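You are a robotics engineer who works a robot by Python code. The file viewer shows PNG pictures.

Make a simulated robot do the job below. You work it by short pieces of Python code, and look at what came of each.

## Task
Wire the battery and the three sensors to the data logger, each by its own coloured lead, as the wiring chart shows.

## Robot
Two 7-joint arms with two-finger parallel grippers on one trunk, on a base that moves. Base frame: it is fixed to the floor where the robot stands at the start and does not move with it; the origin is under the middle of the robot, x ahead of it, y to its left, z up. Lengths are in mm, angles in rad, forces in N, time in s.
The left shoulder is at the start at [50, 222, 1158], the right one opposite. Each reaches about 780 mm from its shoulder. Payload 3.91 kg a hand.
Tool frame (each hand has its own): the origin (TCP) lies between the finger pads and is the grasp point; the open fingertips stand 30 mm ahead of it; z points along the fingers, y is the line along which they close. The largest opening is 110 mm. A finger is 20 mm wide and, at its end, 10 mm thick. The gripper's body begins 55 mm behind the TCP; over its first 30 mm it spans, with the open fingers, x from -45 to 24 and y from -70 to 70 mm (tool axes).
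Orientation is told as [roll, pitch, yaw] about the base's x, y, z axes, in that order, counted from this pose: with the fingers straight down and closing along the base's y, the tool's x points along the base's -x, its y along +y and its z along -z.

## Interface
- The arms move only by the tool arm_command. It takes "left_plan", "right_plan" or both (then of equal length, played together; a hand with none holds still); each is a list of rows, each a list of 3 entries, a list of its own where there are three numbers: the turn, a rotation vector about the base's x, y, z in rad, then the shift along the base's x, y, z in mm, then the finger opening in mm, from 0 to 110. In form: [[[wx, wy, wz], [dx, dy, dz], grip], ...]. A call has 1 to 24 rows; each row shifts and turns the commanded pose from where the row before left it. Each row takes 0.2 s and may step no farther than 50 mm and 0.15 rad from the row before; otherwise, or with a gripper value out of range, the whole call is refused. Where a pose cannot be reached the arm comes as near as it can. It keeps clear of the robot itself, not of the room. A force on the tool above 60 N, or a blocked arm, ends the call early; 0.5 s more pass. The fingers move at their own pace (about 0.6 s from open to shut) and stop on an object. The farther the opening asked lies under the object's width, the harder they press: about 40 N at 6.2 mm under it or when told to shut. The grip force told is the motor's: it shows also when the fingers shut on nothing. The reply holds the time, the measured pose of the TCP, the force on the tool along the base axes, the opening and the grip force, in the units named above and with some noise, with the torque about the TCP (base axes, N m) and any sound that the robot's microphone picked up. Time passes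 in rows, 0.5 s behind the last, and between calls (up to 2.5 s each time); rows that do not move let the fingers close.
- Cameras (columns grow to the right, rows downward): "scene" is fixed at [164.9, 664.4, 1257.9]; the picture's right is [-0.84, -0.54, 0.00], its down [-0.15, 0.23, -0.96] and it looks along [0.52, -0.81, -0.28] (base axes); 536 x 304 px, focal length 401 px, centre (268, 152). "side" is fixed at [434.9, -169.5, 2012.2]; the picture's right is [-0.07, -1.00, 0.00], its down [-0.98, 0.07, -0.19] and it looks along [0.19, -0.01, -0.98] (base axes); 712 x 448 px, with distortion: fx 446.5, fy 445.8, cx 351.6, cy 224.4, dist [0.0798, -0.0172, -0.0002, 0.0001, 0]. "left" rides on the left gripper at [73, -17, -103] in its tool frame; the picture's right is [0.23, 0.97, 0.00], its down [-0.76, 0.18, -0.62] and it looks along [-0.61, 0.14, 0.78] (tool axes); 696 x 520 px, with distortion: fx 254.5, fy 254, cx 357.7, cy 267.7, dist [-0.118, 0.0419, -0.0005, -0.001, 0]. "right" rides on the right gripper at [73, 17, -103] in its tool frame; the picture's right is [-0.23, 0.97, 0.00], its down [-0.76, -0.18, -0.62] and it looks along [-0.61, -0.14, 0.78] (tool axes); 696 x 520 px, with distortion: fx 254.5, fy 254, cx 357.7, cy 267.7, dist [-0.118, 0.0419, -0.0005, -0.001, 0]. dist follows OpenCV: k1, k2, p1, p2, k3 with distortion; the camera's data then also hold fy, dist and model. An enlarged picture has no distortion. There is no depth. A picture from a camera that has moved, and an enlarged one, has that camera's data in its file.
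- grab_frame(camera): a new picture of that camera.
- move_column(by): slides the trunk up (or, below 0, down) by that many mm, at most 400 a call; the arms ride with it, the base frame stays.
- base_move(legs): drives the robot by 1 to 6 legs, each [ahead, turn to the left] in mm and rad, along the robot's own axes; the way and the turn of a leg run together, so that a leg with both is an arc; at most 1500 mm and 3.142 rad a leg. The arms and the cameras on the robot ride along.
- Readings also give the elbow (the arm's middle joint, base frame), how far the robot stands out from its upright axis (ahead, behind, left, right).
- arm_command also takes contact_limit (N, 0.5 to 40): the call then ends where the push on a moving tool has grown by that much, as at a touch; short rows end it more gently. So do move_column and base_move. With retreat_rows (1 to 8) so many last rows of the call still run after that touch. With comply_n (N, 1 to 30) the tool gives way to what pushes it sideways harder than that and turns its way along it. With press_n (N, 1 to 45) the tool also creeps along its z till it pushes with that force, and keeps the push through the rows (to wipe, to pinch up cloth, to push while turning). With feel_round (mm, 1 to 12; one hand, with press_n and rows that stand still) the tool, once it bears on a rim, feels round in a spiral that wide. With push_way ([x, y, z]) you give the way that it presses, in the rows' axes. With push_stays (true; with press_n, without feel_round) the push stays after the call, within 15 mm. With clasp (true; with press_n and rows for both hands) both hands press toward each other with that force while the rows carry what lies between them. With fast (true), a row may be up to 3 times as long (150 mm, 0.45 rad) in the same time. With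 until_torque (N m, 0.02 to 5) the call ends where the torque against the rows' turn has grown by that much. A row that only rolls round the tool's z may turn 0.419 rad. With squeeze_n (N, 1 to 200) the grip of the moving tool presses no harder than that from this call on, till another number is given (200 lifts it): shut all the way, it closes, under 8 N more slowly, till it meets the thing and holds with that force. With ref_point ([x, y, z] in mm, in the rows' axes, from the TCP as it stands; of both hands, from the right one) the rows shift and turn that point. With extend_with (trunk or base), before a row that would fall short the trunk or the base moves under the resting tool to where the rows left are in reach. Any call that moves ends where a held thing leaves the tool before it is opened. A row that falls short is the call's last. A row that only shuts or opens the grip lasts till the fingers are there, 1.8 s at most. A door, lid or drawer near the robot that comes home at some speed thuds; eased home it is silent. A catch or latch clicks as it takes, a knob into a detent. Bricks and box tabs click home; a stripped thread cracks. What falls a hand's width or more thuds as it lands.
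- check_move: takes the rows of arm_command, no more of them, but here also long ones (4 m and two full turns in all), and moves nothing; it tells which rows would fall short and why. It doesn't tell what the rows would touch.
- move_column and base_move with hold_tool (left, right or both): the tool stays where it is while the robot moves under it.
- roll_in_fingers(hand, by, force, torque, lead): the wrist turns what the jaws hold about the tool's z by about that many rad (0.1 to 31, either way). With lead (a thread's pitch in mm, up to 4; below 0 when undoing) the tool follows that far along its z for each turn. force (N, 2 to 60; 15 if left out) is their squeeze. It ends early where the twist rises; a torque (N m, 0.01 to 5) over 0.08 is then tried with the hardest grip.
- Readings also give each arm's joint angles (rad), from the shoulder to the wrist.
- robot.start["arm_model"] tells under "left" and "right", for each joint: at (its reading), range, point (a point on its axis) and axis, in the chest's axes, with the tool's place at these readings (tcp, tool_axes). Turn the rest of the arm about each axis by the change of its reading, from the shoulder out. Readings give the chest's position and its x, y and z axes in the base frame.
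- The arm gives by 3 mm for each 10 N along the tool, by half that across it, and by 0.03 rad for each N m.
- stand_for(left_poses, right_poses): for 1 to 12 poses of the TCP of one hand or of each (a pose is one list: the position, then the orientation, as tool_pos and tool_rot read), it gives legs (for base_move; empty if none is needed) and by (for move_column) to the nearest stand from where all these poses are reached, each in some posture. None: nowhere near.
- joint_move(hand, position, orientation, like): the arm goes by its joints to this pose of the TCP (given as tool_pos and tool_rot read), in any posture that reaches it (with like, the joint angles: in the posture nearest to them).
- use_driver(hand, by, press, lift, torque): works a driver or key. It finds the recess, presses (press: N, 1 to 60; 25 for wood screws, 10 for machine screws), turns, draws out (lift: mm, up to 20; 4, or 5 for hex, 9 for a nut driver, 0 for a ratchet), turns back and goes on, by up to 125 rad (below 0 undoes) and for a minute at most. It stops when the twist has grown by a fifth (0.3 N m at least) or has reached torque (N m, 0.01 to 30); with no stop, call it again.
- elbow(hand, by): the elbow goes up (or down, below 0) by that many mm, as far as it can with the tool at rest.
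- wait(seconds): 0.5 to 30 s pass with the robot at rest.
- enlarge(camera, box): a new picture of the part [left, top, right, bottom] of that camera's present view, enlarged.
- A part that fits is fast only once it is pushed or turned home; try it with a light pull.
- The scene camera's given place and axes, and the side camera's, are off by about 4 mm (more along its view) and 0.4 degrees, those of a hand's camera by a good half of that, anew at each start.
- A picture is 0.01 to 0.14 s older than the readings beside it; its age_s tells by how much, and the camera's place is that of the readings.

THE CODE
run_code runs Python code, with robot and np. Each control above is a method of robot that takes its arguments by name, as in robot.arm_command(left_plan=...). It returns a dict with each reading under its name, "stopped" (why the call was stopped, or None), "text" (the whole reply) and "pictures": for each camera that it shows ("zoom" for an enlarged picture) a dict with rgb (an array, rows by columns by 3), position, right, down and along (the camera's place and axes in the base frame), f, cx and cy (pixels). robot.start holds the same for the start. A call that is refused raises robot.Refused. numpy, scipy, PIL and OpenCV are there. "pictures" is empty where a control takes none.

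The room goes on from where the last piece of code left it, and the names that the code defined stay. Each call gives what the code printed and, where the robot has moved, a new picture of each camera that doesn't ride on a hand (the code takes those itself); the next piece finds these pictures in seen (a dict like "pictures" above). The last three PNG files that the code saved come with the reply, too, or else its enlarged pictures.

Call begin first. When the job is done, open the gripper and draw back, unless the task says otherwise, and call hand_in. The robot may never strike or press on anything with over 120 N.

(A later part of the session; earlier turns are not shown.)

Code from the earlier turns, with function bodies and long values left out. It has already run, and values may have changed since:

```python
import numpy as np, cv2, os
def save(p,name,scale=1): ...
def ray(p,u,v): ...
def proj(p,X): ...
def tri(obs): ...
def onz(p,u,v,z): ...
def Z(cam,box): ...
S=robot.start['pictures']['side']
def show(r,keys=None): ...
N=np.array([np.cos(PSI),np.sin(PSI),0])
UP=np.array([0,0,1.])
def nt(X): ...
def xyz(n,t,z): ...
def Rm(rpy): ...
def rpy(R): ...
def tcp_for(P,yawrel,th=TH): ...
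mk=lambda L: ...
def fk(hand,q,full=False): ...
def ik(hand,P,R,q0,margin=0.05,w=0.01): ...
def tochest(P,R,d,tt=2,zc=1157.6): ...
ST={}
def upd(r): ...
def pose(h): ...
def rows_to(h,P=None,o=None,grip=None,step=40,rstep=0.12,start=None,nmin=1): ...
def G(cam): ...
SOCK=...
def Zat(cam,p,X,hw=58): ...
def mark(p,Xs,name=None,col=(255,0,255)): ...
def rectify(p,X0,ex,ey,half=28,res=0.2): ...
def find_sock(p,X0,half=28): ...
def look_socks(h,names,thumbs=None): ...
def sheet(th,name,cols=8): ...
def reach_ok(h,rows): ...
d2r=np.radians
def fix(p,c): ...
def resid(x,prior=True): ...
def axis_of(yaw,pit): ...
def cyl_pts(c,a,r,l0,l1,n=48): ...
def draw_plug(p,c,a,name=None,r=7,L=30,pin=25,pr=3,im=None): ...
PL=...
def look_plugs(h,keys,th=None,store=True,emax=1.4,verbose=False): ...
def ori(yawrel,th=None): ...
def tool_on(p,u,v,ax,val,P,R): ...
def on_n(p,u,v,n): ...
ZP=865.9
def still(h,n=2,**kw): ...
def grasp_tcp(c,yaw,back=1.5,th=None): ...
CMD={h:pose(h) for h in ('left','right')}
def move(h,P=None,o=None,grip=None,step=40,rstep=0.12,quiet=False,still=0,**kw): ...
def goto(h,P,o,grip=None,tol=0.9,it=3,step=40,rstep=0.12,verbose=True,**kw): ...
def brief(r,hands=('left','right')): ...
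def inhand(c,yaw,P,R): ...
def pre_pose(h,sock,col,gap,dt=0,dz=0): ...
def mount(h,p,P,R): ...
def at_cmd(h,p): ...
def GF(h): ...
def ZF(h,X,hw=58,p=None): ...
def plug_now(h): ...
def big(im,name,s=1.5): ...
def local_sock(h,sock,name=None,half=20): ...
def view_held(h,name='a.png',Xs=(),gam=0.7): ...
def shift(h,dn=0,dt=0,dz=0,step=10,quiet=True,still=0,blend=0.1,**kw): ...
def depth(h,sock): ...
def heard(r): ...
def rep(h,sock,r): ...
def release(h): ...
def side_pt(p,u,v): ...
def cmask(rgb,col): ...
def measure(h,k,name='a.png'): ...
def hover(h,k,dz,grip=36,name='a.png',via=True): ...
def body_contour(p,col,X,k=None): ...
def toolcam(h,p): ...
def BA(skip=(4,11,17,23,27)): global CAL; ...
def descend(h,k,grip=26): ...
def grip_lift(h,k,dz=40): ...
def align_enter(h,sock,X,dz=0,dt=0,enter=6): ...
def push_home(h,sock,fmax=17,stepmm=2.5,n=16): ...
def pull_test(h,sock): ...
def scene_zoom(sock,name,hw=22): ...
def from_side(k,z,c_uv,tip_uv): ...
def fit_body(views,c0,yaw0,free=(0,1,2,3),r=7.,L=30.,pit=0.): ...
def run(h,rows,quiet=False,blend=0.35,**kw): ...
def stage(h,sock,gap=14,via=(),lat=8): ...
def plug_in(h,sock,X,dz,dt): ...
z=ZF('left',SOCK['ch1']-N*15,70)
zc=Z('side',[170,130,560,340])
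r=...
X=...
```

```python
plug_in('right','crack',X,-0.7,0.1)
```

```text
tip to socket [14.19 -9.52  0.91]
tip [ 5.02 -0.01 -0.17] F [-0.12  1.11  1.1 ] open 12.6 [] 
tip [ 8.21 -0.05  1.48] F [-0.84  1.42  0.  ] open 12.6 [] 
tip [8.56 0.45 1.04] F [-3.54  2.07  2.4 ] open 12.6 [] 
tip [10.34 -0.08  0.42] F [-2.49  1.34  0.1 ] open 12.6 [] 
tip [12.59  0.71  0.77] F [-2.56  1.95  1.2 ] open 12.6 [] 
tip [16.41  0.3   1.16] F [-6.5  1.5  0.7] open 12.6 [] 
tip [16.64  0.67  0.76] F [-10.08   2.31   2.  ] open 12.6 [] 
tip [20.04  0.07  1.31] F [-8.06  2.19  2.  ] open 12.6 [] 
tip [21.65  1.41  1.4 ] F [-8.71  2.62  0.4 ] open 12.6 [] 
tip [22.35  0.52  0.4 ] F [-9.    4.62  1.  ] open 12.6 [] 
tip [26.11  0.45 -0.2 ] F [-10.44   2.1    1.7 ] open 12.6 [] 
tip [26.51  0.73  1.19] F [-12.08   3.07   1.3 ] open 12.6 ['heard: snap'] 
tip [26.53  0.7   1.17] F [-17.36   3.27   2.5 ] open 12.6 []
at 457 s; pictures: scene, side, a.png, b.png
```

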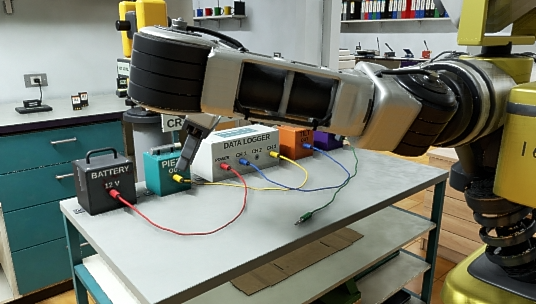

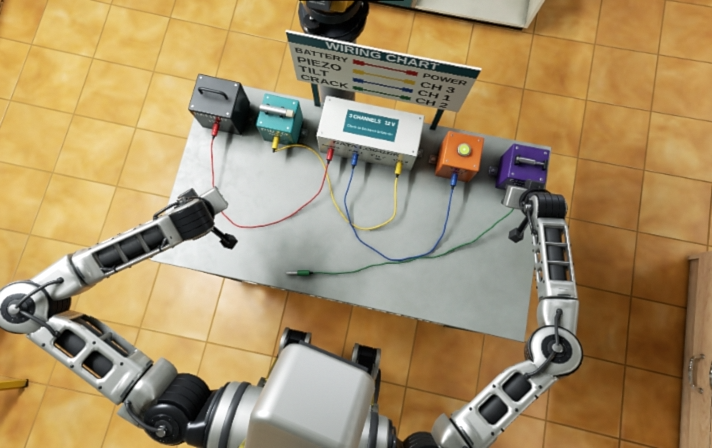

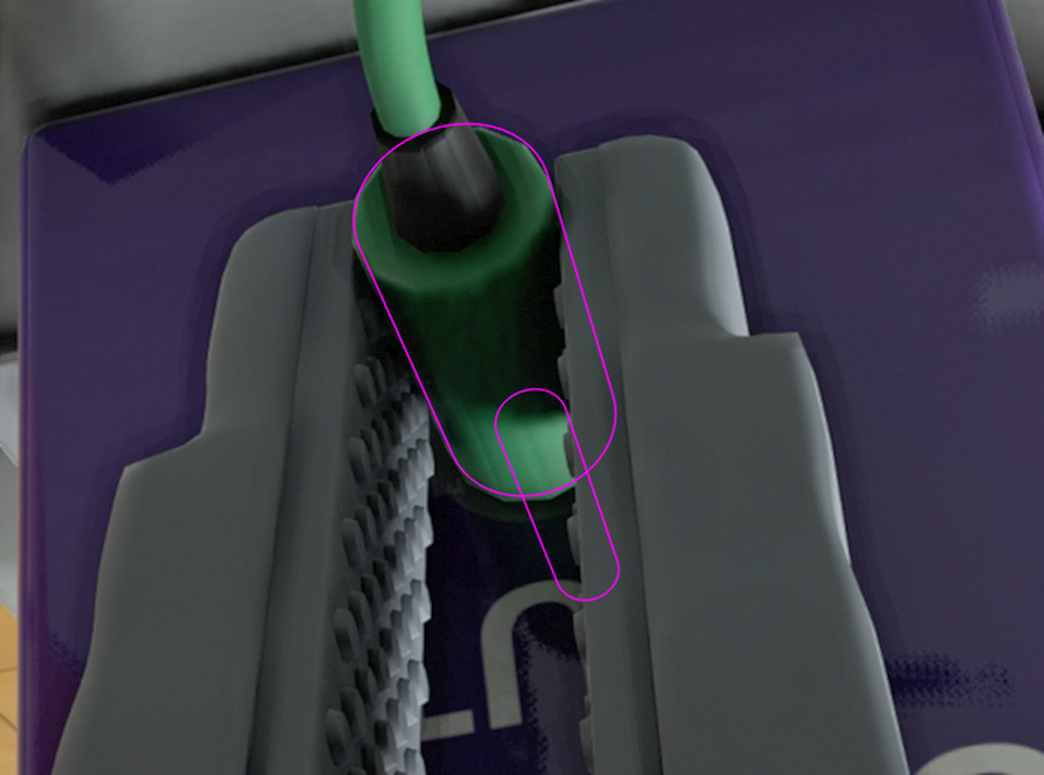

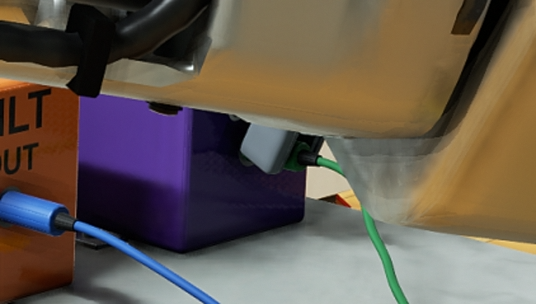

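```python
pull_test('right','crack');release('right')
z=ZF('right',SOCK['crack']-N*15,70);save(z,'a.png')
move('right',xyz(600,-400,1060),ori(-0.6),quiet=True,still=1)
zc=Z('side',[260,215,400,305]);save(zc,'c.png')
TH=d2r(27);ZT=891.1
P1=tcp_for(SOCK['ch2']-N*6,0,TH)
rows=rows_to('left',xyz(535,110,960),ori(1.7),start=CMD['left'],step=150,rstep=0.4)
rows+=[[[0,0,0],[0,0,-69],32],[[0,0,0],[0,0,69],32]]
rows+=rows_to('left',xyz(750,-20,965),ori(0.1),start=(xyz(535,110,960),Rm(ori(1.7))),step=60,rstep=0.25)
rows+=rows_to('left',P1,ori(0),start=(xyz(750,-20,965),Rm(ori(0.1))),step=20)
print(robot.check_move(left_plan=rows)['text'])
```

```text
pull: tip [27.74  0.23 -0.34] F [5.05 2.66 0.4 ] open 12.6 [] 
reseat: tip [27.99 -0.34  1.3 ] F [-13.46   4.54   2.  ] open 12.6 [] 
tip [28.05 -0.27  1.48] F [-5.64  3.85  0.5 ] open 12.6 [] 
 t 467.6 right ntz [ 795.69 -389.12 1000.1 ] rot [-0.001, -0.433, 0.002] F [-0.58 -0.49 -1.  ] M [ 0.02 -0.05  0.01] open 31.4 gf 0.0
left hand would fall short: row 4 (row 4: joint 3, 7 at its end (1 is at the shoulder); short by 21.0 mm and 0.0 rad; another posture of the arm reaches the last pose; with extend_with the robot looks for a place from which the rows are in reach)
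at 469 s; pictures: scene, side, a.png, c.png
```

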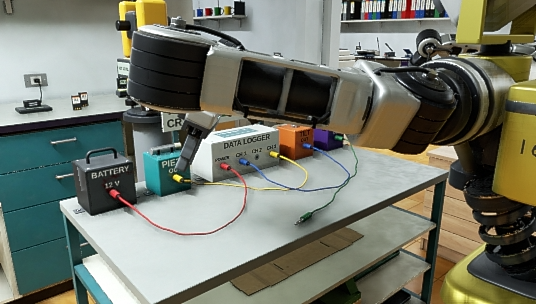

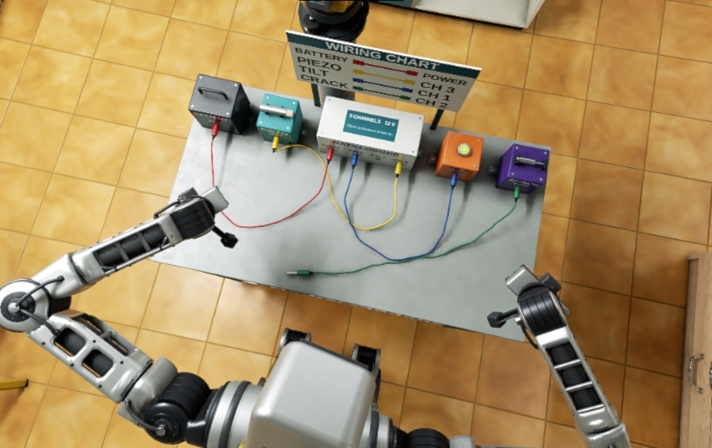

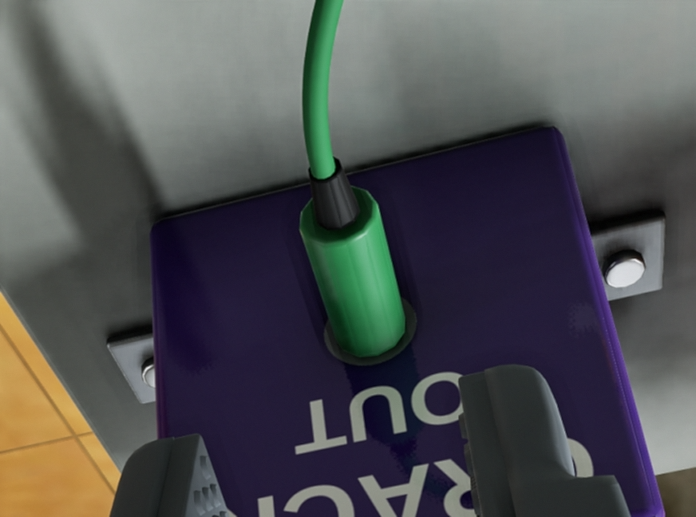

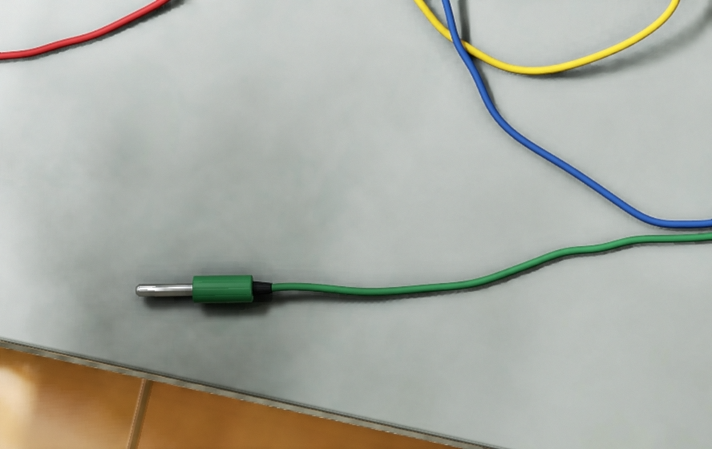

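```python
from_side('gL',zc,(223,289),(137,291))
Pg=grasp_tcp(*PL['gL'])
for nm,q0 in (('same',[1.8,0.6,-2,2,1.4,-1.4,2.8]),('flip',[1.8,0.6,-2,2,-1.7,1.4,-0.3])):
    q=np.array(q0)
    for P,o in [(Pg+UP*70,ori(PL['gL'][1])),(Pg,ori(PL['gL'][1])),(xyz(680,30,975),ori(1.0)),(xyz(750,-20,965),ori(0.1)),(P1,ori(0))]:
        Pc,Rc=tochest(P,Rm(o),191,0);q,e,er=ik('left',Pc,Rc,q);print(nm,q,round(e,1),round(er,3),fk('left',q,True)[2][3].round(0))
print(ST['left_joint angles'])
```

```text
gL [530.42  98.61 865.9 ] 1.8124405942127635
same [ 2.37 -0.2  -2.51  1.85  2.46 -1.08  2.95] 0.0 0.0 [263. 152. 197.]
same [ 2.11 -0.16 -2.52  1.73  2.32 -1.09  2.95] 10.3 0.11 [309. 163. 136.]
same [ 2.16 -0.21 -2.44  1.4   2.07 -1.16  2.21] 0.0 0.0 [298. 148. 149.]
same [ 2.04 -0.13 -2.38  1.29  1.84 -0.84  1.41] 0.0 0.0 [319. 170. 119.]
same [ 1.66 -0.24 -2.3   0.58  1.92 -0.92  0.84] 0.0 0.0 [335. 136.  12.]
flip [ 1.84  0.23 -1.94  1.85 -1.29  1.67  0.2 ] 0.0 0.0 [335. 271.  71.]
flip [ 1.71  0.18 -2.04  1.8  -1.42  1.57  0.22] 0.0 0.0 [344. 259.  31.]
flip [ 1.85  0.03 -1.99  1.4  -1.56  1.54 -0.82] 0.0 0.0 [338. 212.  76.]
flip [ 1.8   0.04 -1.99  1.29 -1.72  1.15 -1.71] 0.0 0.0 [342. 215.  59.]
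flip [ 1.56 -0.18 -1.93  0.58 -1.63  1.04 -2.28] 0.0 0.0 [339. 150. -10.]
[2.056, 1.147, -1.958, 2.077, 1.337, -1.585, 1.696]
at 469 s; pictures: none, as the robot has not moved
```

```python
move('left',xyz(620,250,1100),ori(1.2,d2r(20)),quiet=True,still=1)
P=xyz(600,180,1090);o=ori(1.6,d2r(20))
Pc,Rc=tochest(P,Rm(o),191,0);q,e,er=ik('left',Pc,Rc,np.array([2.1,0.5,-2,1.9,-1.3,1.6,0.0]));print(q,e,er)
try:
    r=robot.joint_move(hand='left',position=list(map(float,P)),orientation=list(map(float,o)),like=list(map(float,q)));brief(r,['left']);print(r['left_joint angles'])
    CMD['left']=pose('left')
except robot.Refused as ex: print('refused',ex)
```

```text
[ 2.16  0.56 -1.94  1.81 -1.24  1.76 -0.42] 0.0018729238259756762 1.3016029538867453e-05
 t 476.2 left ntz [ 600.49  180.76 1090.7 ] rot [0.004, -0.346, 1.598] F [0.02 0.63 0.  ] M [-0.01 -0.01  0.03] open 32.1 gf 0.0
[2.138, 0.579, -1.909, 1.815, -1.255, 1.777, -0.417]
at 476 s; pictures: scene, side
```

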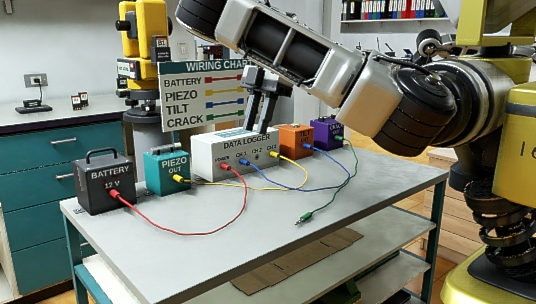

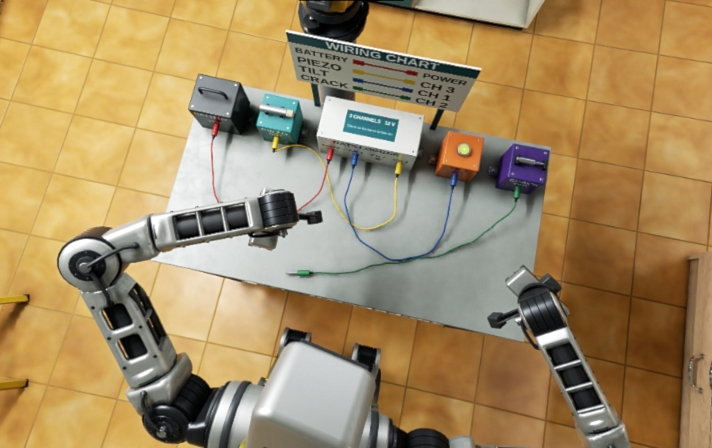

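```python
og=ori(PL['gL'][1])
rows=rows_to('left',Pg+UP*70,og,start=CMD['left'],step=150,rstep=0.4)
rows+=[[[0,0,0],[0,0,-70],32],[[0,0,0],[0,0,70],32]]
rows+=rows_to('left',xyz(750,-20,965),ori(0.1),start=(Pg+UP*70,Rm(og)),step=60,rstep=0.25)
rows+=rows_to('left',P1,ori(0),start=(xyz(750,-20,965),Rm(ori(0.1))),step=20)
t=robot.check_move(left_plan=rows)['text'];print(t)
if 'every row' in t:
    hover('left','gL',70,name='a.png');hover('left','gL',45,name=None);hover('left','gL',26,name='b.png')
```

```text
every row is in reach
 t 478.7 left ntz [534.73  83.91 961.1 ] rot [-0.006, -0.472, 1.815] F [ 0.53 -0.36 -0.3 ] M [-0.01  0.02 -0.01] open 36.3 gf 0.0
gL [531.57  99.28 865.9 ] yaw 1.792 rms 0.12 shift [1.15 0.67 0.  ]
 t 479.9 left ntz [534.8   85.08 935.  ] rot [-0.006, -0.472, 1.795] F [ 0.1   0.03 -0.3 ] M [ 0.02 -0.01  0.01] open 36.3 gf 0.0
gL [531.95  98.28 865.9 ] yaw 1.794 rms 0.16 shift [ 0.38 -1.    0.  ]
 t 481.3 left ntz [535.28  84.18 916.2 ] rot [0.004, -0.467, 1.791] F [ 0.26  0.18 -0.5 ] M [0.03 0.02 0.02] open 36.3 gf 0.2
gL [532.65  98.01 865.9 ] yaw 1.798 rms 0.28 shift [ 0.7  -0.27  0.  ]
at 481 s; pictures: scene, side, a.png, b.png
```

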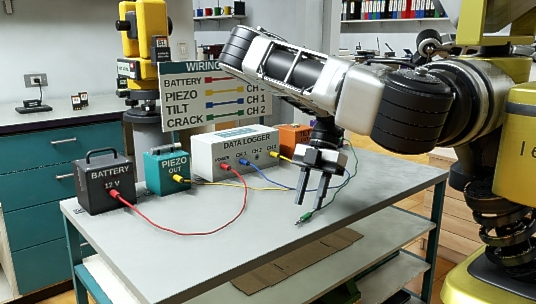

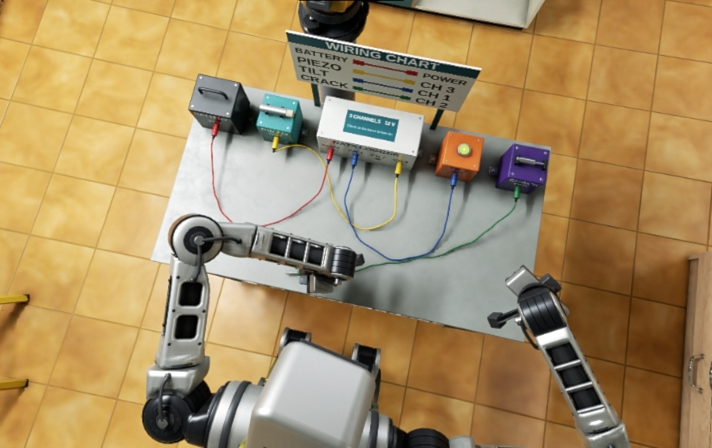

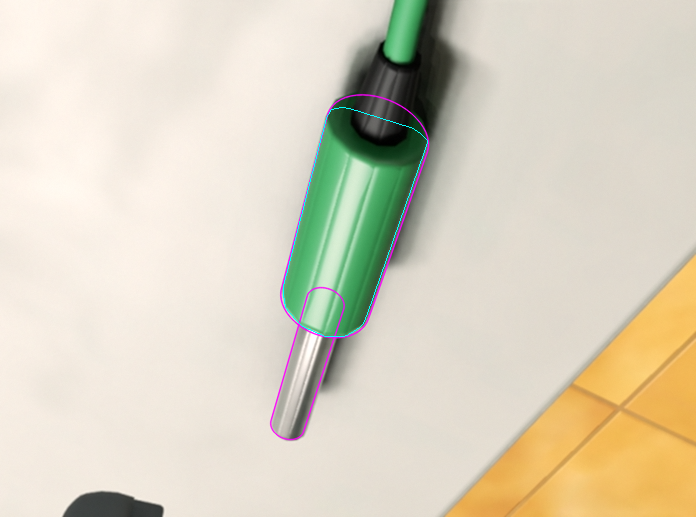

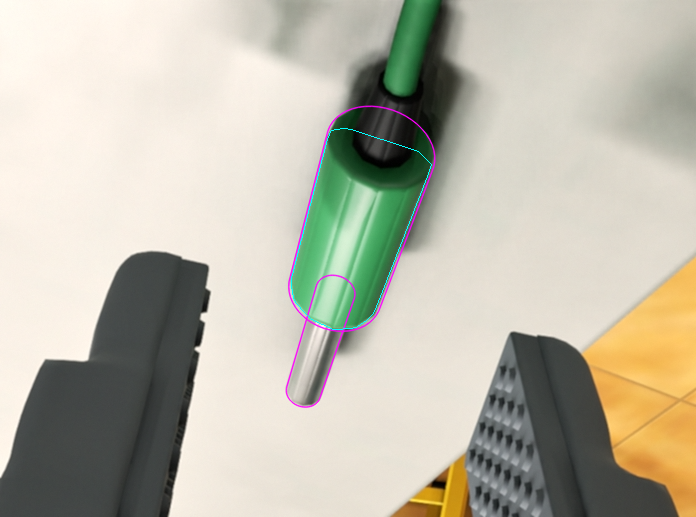

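```python
r=descend('left','gL',grip=28)
if not r['stopped'] and nt(r['left_wrist_force'])[2]<1: r=shift('left',0,0,-0.6,step=0.3,contact_limit=2.5,still=2,quiet=False)
grip_lift('left','gL',dz=45)
X=stage('left','ch2',via=[((590,40,980),1.35),((685,-15,990),0.7),((750,-35,962),0.1)],lat=10.5)
```

```text
t 484.2 left ntz [534.48  83.   891.1 ] rot [-0.002, -0.478, 1.802] F [ 0.03 -0.1  -0.5 ] M [ 0.01 -0.03 -0.02] open 28.3 gf 0.1
gL [533.54  98.28 865.9 ] yaw 1.795 rms 0.45 shift [0.89 0.26 0.  ]
plug in tool [-1.43 -1.09 29.02] yaw diff -0.0030560907808381277
 t 485.2 left ntz [534.48  83.   891.  ] rot [-0.002, -0.478, 1.802] F [ 0.14  0.56 -0.2 ] M [-0.   -0.02 -0.02] open 28.3 gf 0.0
    ["stopped in row 2 (left hand): the force on the tool changed by as much as was asked; the commanded pose now lies on the row's line, as far along as the tool got"]
 t 486.1 left ntz [534.48  83.   890.9 ] rot [-0.002, -0.478, 1.802] F [-0.39 -0.43  0.4 ] M [-0.    0.01  0.04] open 12.7 gf 40.0
 t 487.6 left ntz [534.43  84.24 937.8 ] rot [0.0, -0.48, 1.802] F [-0.26 -0.18  0.6 ] M [-0.01  0.01  0.03] open 12.7 gf 40.0
(array([-1.85,  0.  , 29.23]), array([-0.89,  0.  ,  0.46]))
 t 495.6 left ntz [788.08 -33.13 927.5 ] rot [0.0, -0.479, 0.0] F [-1.1   0.19 -0.1 ] M [ 0.   -0.04 -0.03] open 12.7 gf 40.2
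ch2 seen at [858.39 -26.06 902.99] vs map [-0.   -0.76  0.1 ] score 0.47 dia 7.25
at 496 s; pictures: scene, side, b.png, a.png
```

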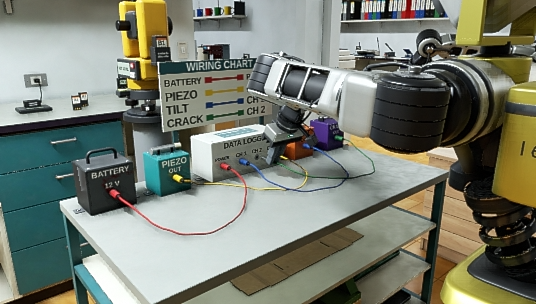

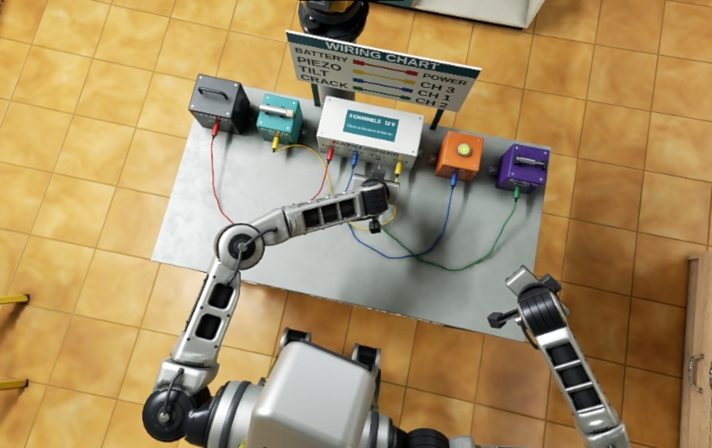

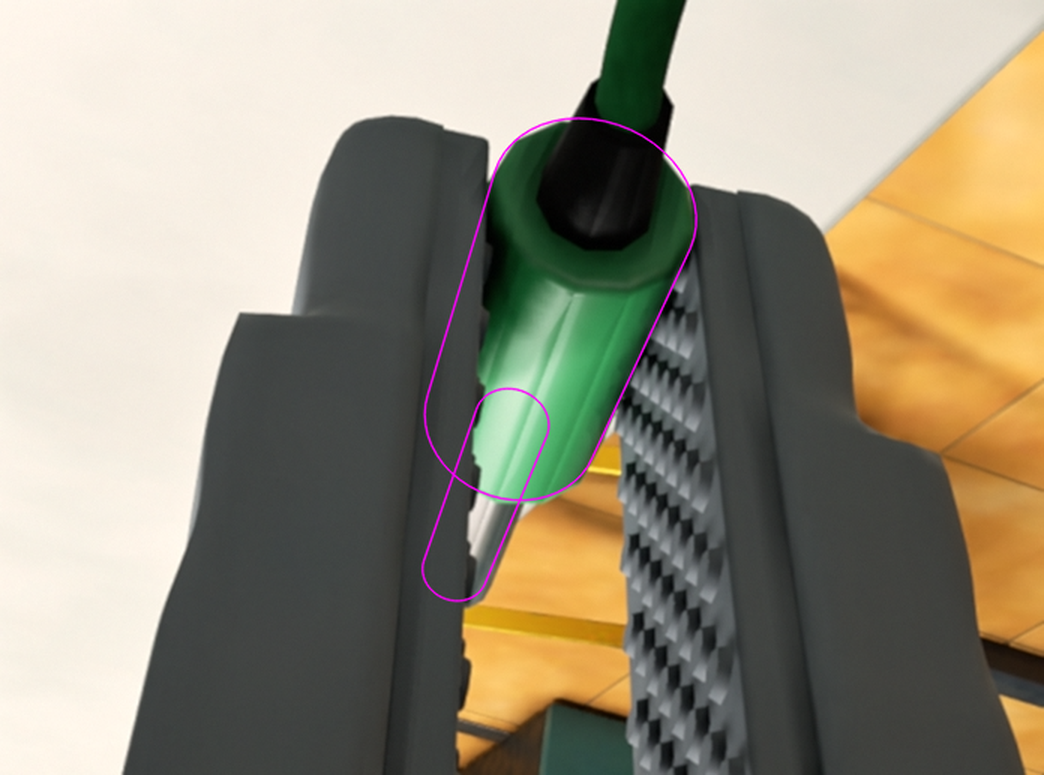

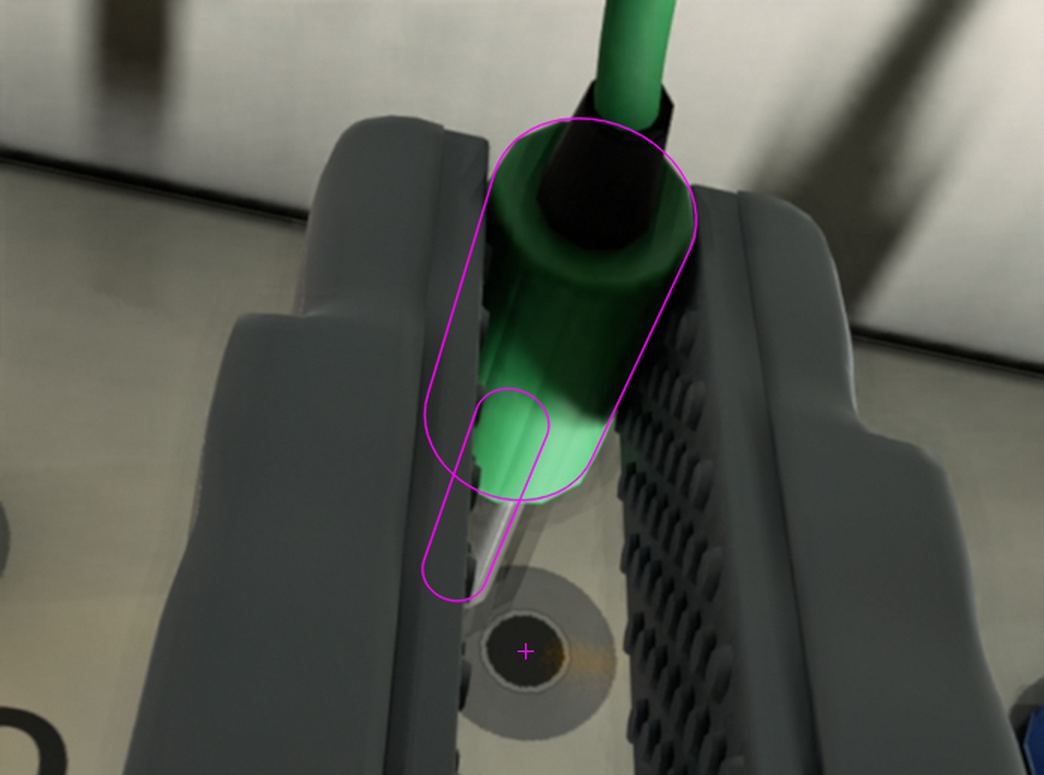

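```python
plug_in('left','ch2',X,0.4,0.5)
```

```text
tip to socket [13.84  9.21  0.19]
tip [ 5.02 -0.81  0.27] F [ 0.15 -1.21  0.1 ] open 12.7 [] 
tip [ 6.51 -1.13 -0.13] F [-1.48 -0.65 -0.2 ] open 12.7 [] 
tip [ 8.41 -0.61  1.  ] F [-4.42 -0.59  0.6 ] open 12.7 [] 
tip [11.99 -0.37  0.4 ] F [-3.28 -0.56 -0.4 ] open 12.7 [] 
tip [13.77 -0.37 -0.1 ] F [-1.96 -0.06  0.2 ] open 12.7 [] 
tip [14.93 -0.25  0.35] F [-4.67 -1.5  -0.3 ] open 12.7 [] 
tip [15.85 -0.6   0.45] F [-9.67  0.24  0.7 ] open 12.7 [] 
tip [19.24  0.54  0.84] F [-9.04  0.22  2.  ] open 12.7 [] 
tip [22.23 -0.03 -0.76] F [-9.43  0.84  1.7 ] open 12.7 [] 
tip [23.8   0.72 -0.47] F [-8.59  1.51  0.6 ] open 12.7 [] 
tip [25.76 -0.26  0.53] F [-9.63  0.78 -0.3 ] open 12.7 ['heard: snap'] 
tip [26.12 -0.33  0.33] F [-16.5    3.53   0.1 ] open 12.7 [] 
tip [26.81  1.   -0.74] F [-20.81   4.33   2.5 ] open 12.7 []
at 511 s; pictures: scene, side, a.png, b.png
```

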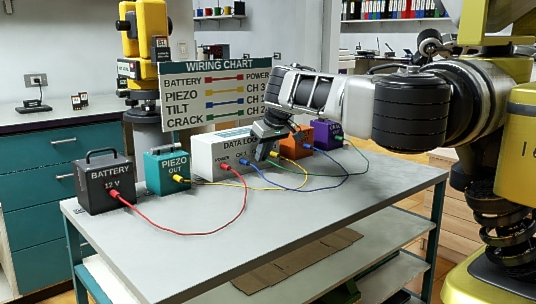

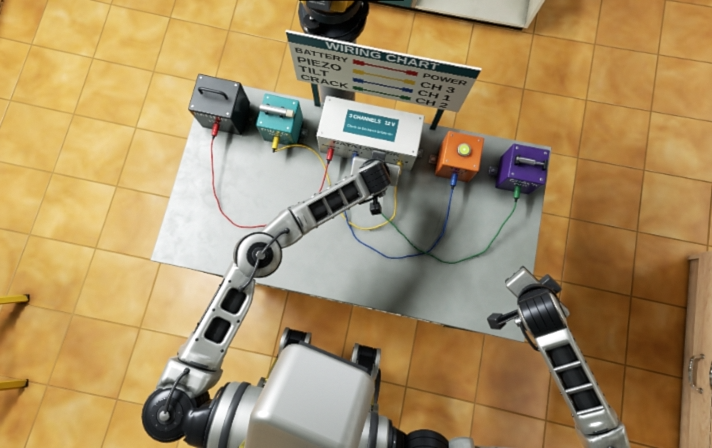

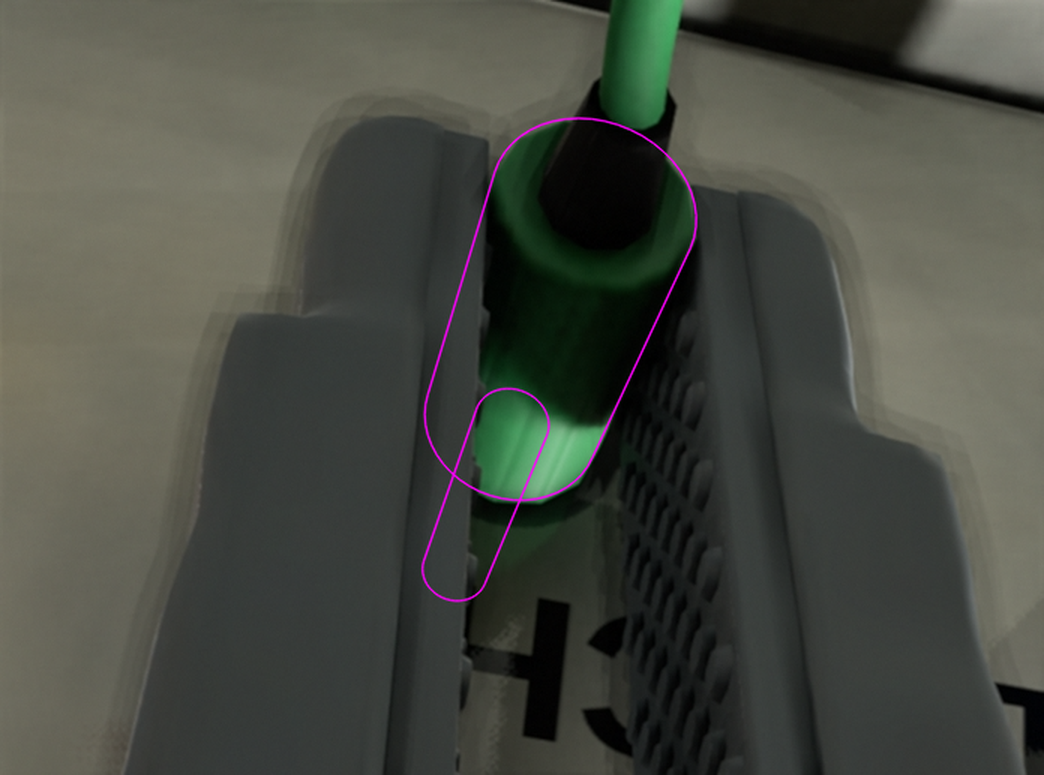

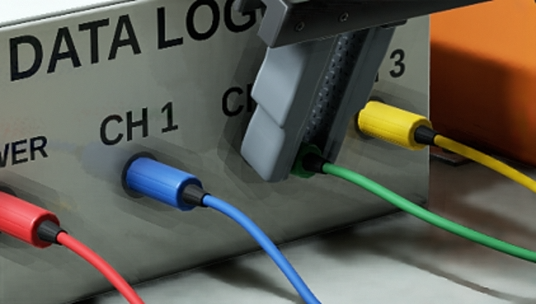

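```python
pull_test('left','ch2');release('left')
move('left',xyz(700,60,1060),ori(0.4,d2r(20)),quiet=True)
move('left',xyz(540,300,1180),ori(0.8,d2r(10)),grip=110,still=1)
move('right',xyz(540,-360,1180),ori(-0.6,d2r(10)),grip=110,still=1)
r=robot.wait(seconds=5);brief(r)
th=[]
for s in ['bat','piezo','power','ch1','ch2','ch3','tilt','crack']:
    th.append(cv2.resize(scene_zoom(s,'t.png',36 if s in('bat','piezo') else 26)['rgb'],(402,228),interpolation=cv2.INTER_AREA))
os.remove('t.png');sheet(th,'a.png',3)
th=[]
for s in ['bat','piezo','power','ch1','ch2','ch3','tilt','crack']:
    u,v=proj(S,SOCK[s]+xyz(-20,0,5));z=Z('side',[float(u-30),float(v-20),float(u+30),float(v+20)]);th.append(cv2.resize(z['rgb'],(402,254),interpolation=cv2.INTER_AREA))
sheet(th,'b.png',3)
save(Z('side',[170,20,570,300]),'c.png')
```

```text
pull: tip [26.59 -0.67  0.19] F [ 3.09 -0.22 -1.3 ] open 12.7 [] 
reseat: tip [26.61 -0.59  0.23] F [-8.63  3.37  0.1 ] open 12.7 [] 
tip [26.54 -0.83  0.04] F [-2.26  1.62  0.2 ] open 12.7 [] 
 t 521.3 left ntz [794.09 -26.33 998.4 ] rot [0.0, -0.468, 0.003] F [-0.15  0.16  0.2 ] M [0.01 0.01 0.03] open 32.5 gf 0.1
 t 524.7 left ntz [ 541.    302.12 1180.5 ] rot [-0.001, -0.174, 0.802] F [0.19 0.06 0.  ] M [0.05 0.   0.02] open 109.8 gf 0.0
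 t 526.1 right ntz [ 534.52 -358.11 1181.9 ] rot [-0.005, -0.178, -0.598] F [ 0.25 -0.13 -1.4 ] M [ 0.04 -0.02 -0.02] open 110.1 gf 0.1
 t 531.1 left ntz [ 541.07  302.24 1180.3 ] rot [0.001, -0.174, 0.802] F [ 0.78 -0.5  -0.6 ] M [ 0.05 -0.    0.01] open 109.8 gf 0.0
 t 531.1 right ntz [ 534.4  -358.04 1182.2 ] rot [-0.005, -0.178, -0.598] F [-0.52  0.68  0.5 ] M [ 0.01 -0.02  0.01] open 110.1 gf 0.1
at 531 s; pictures: scene, side, a.png, b.png, c.png
```

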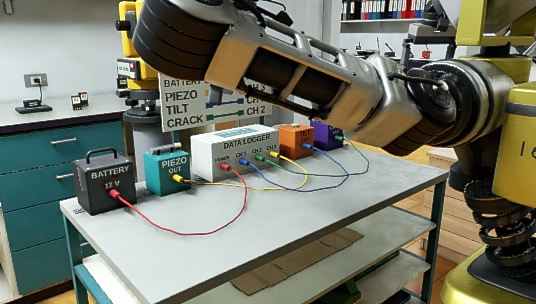

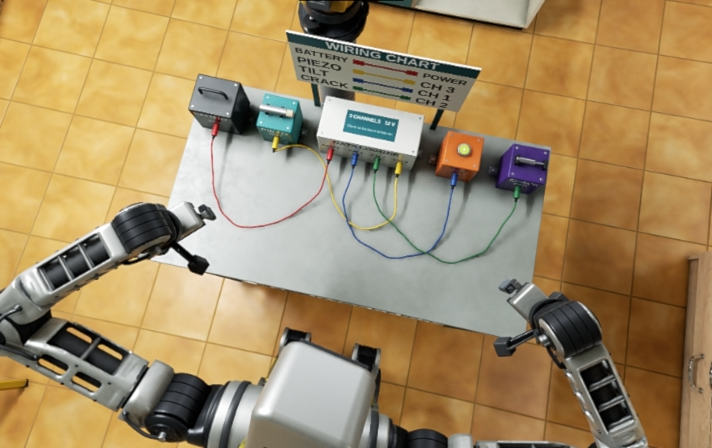

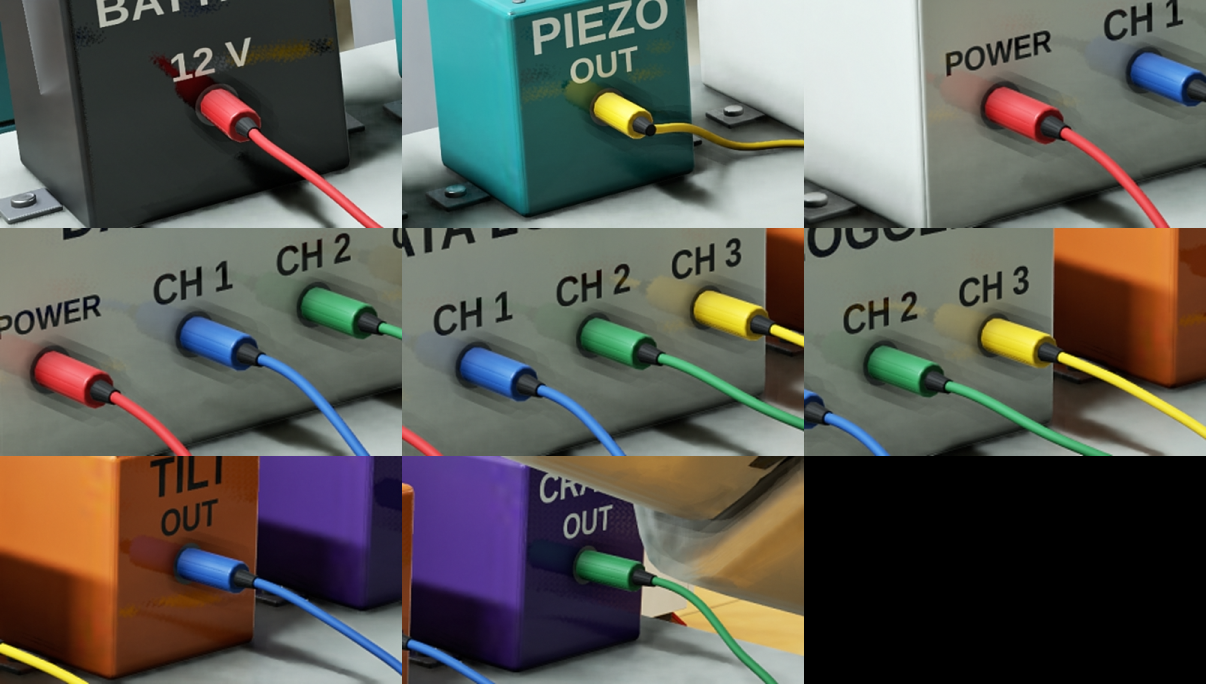

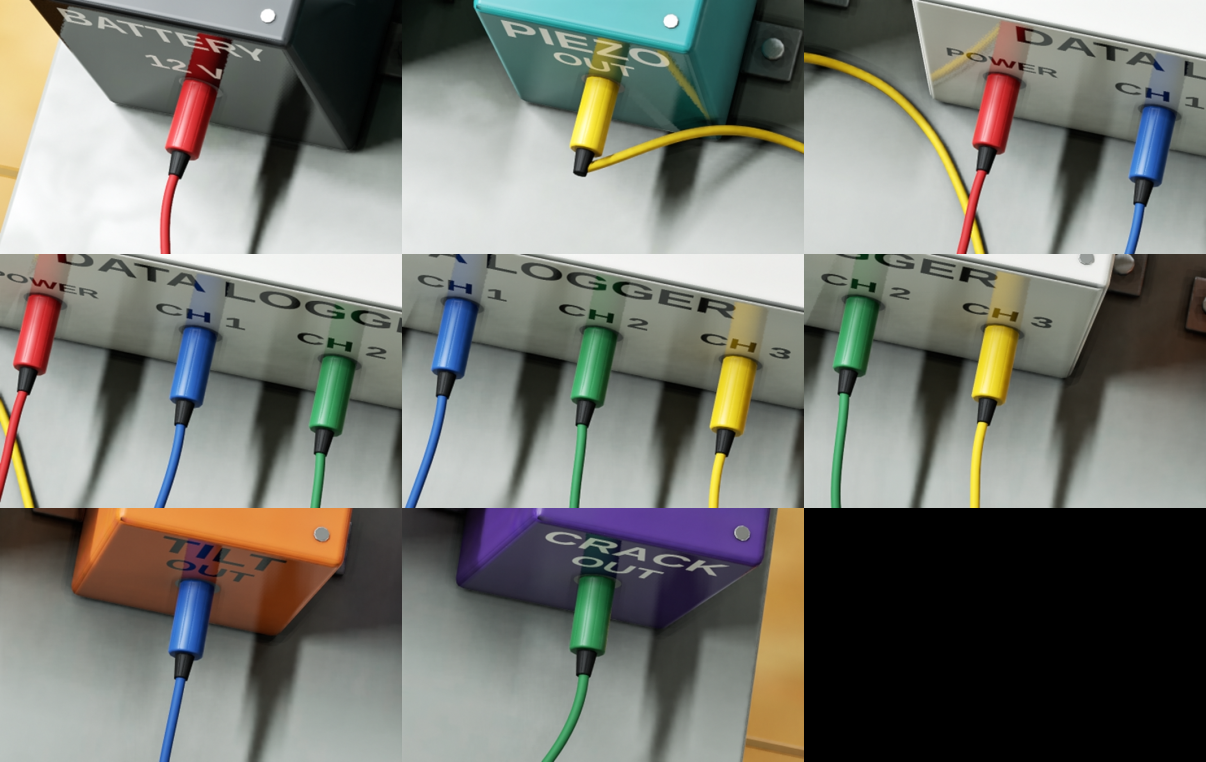

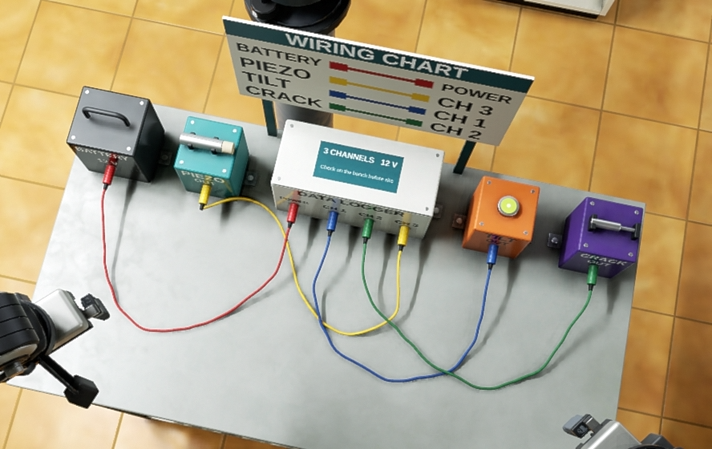

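Request:
hand_in()

```text
Handed in.
```

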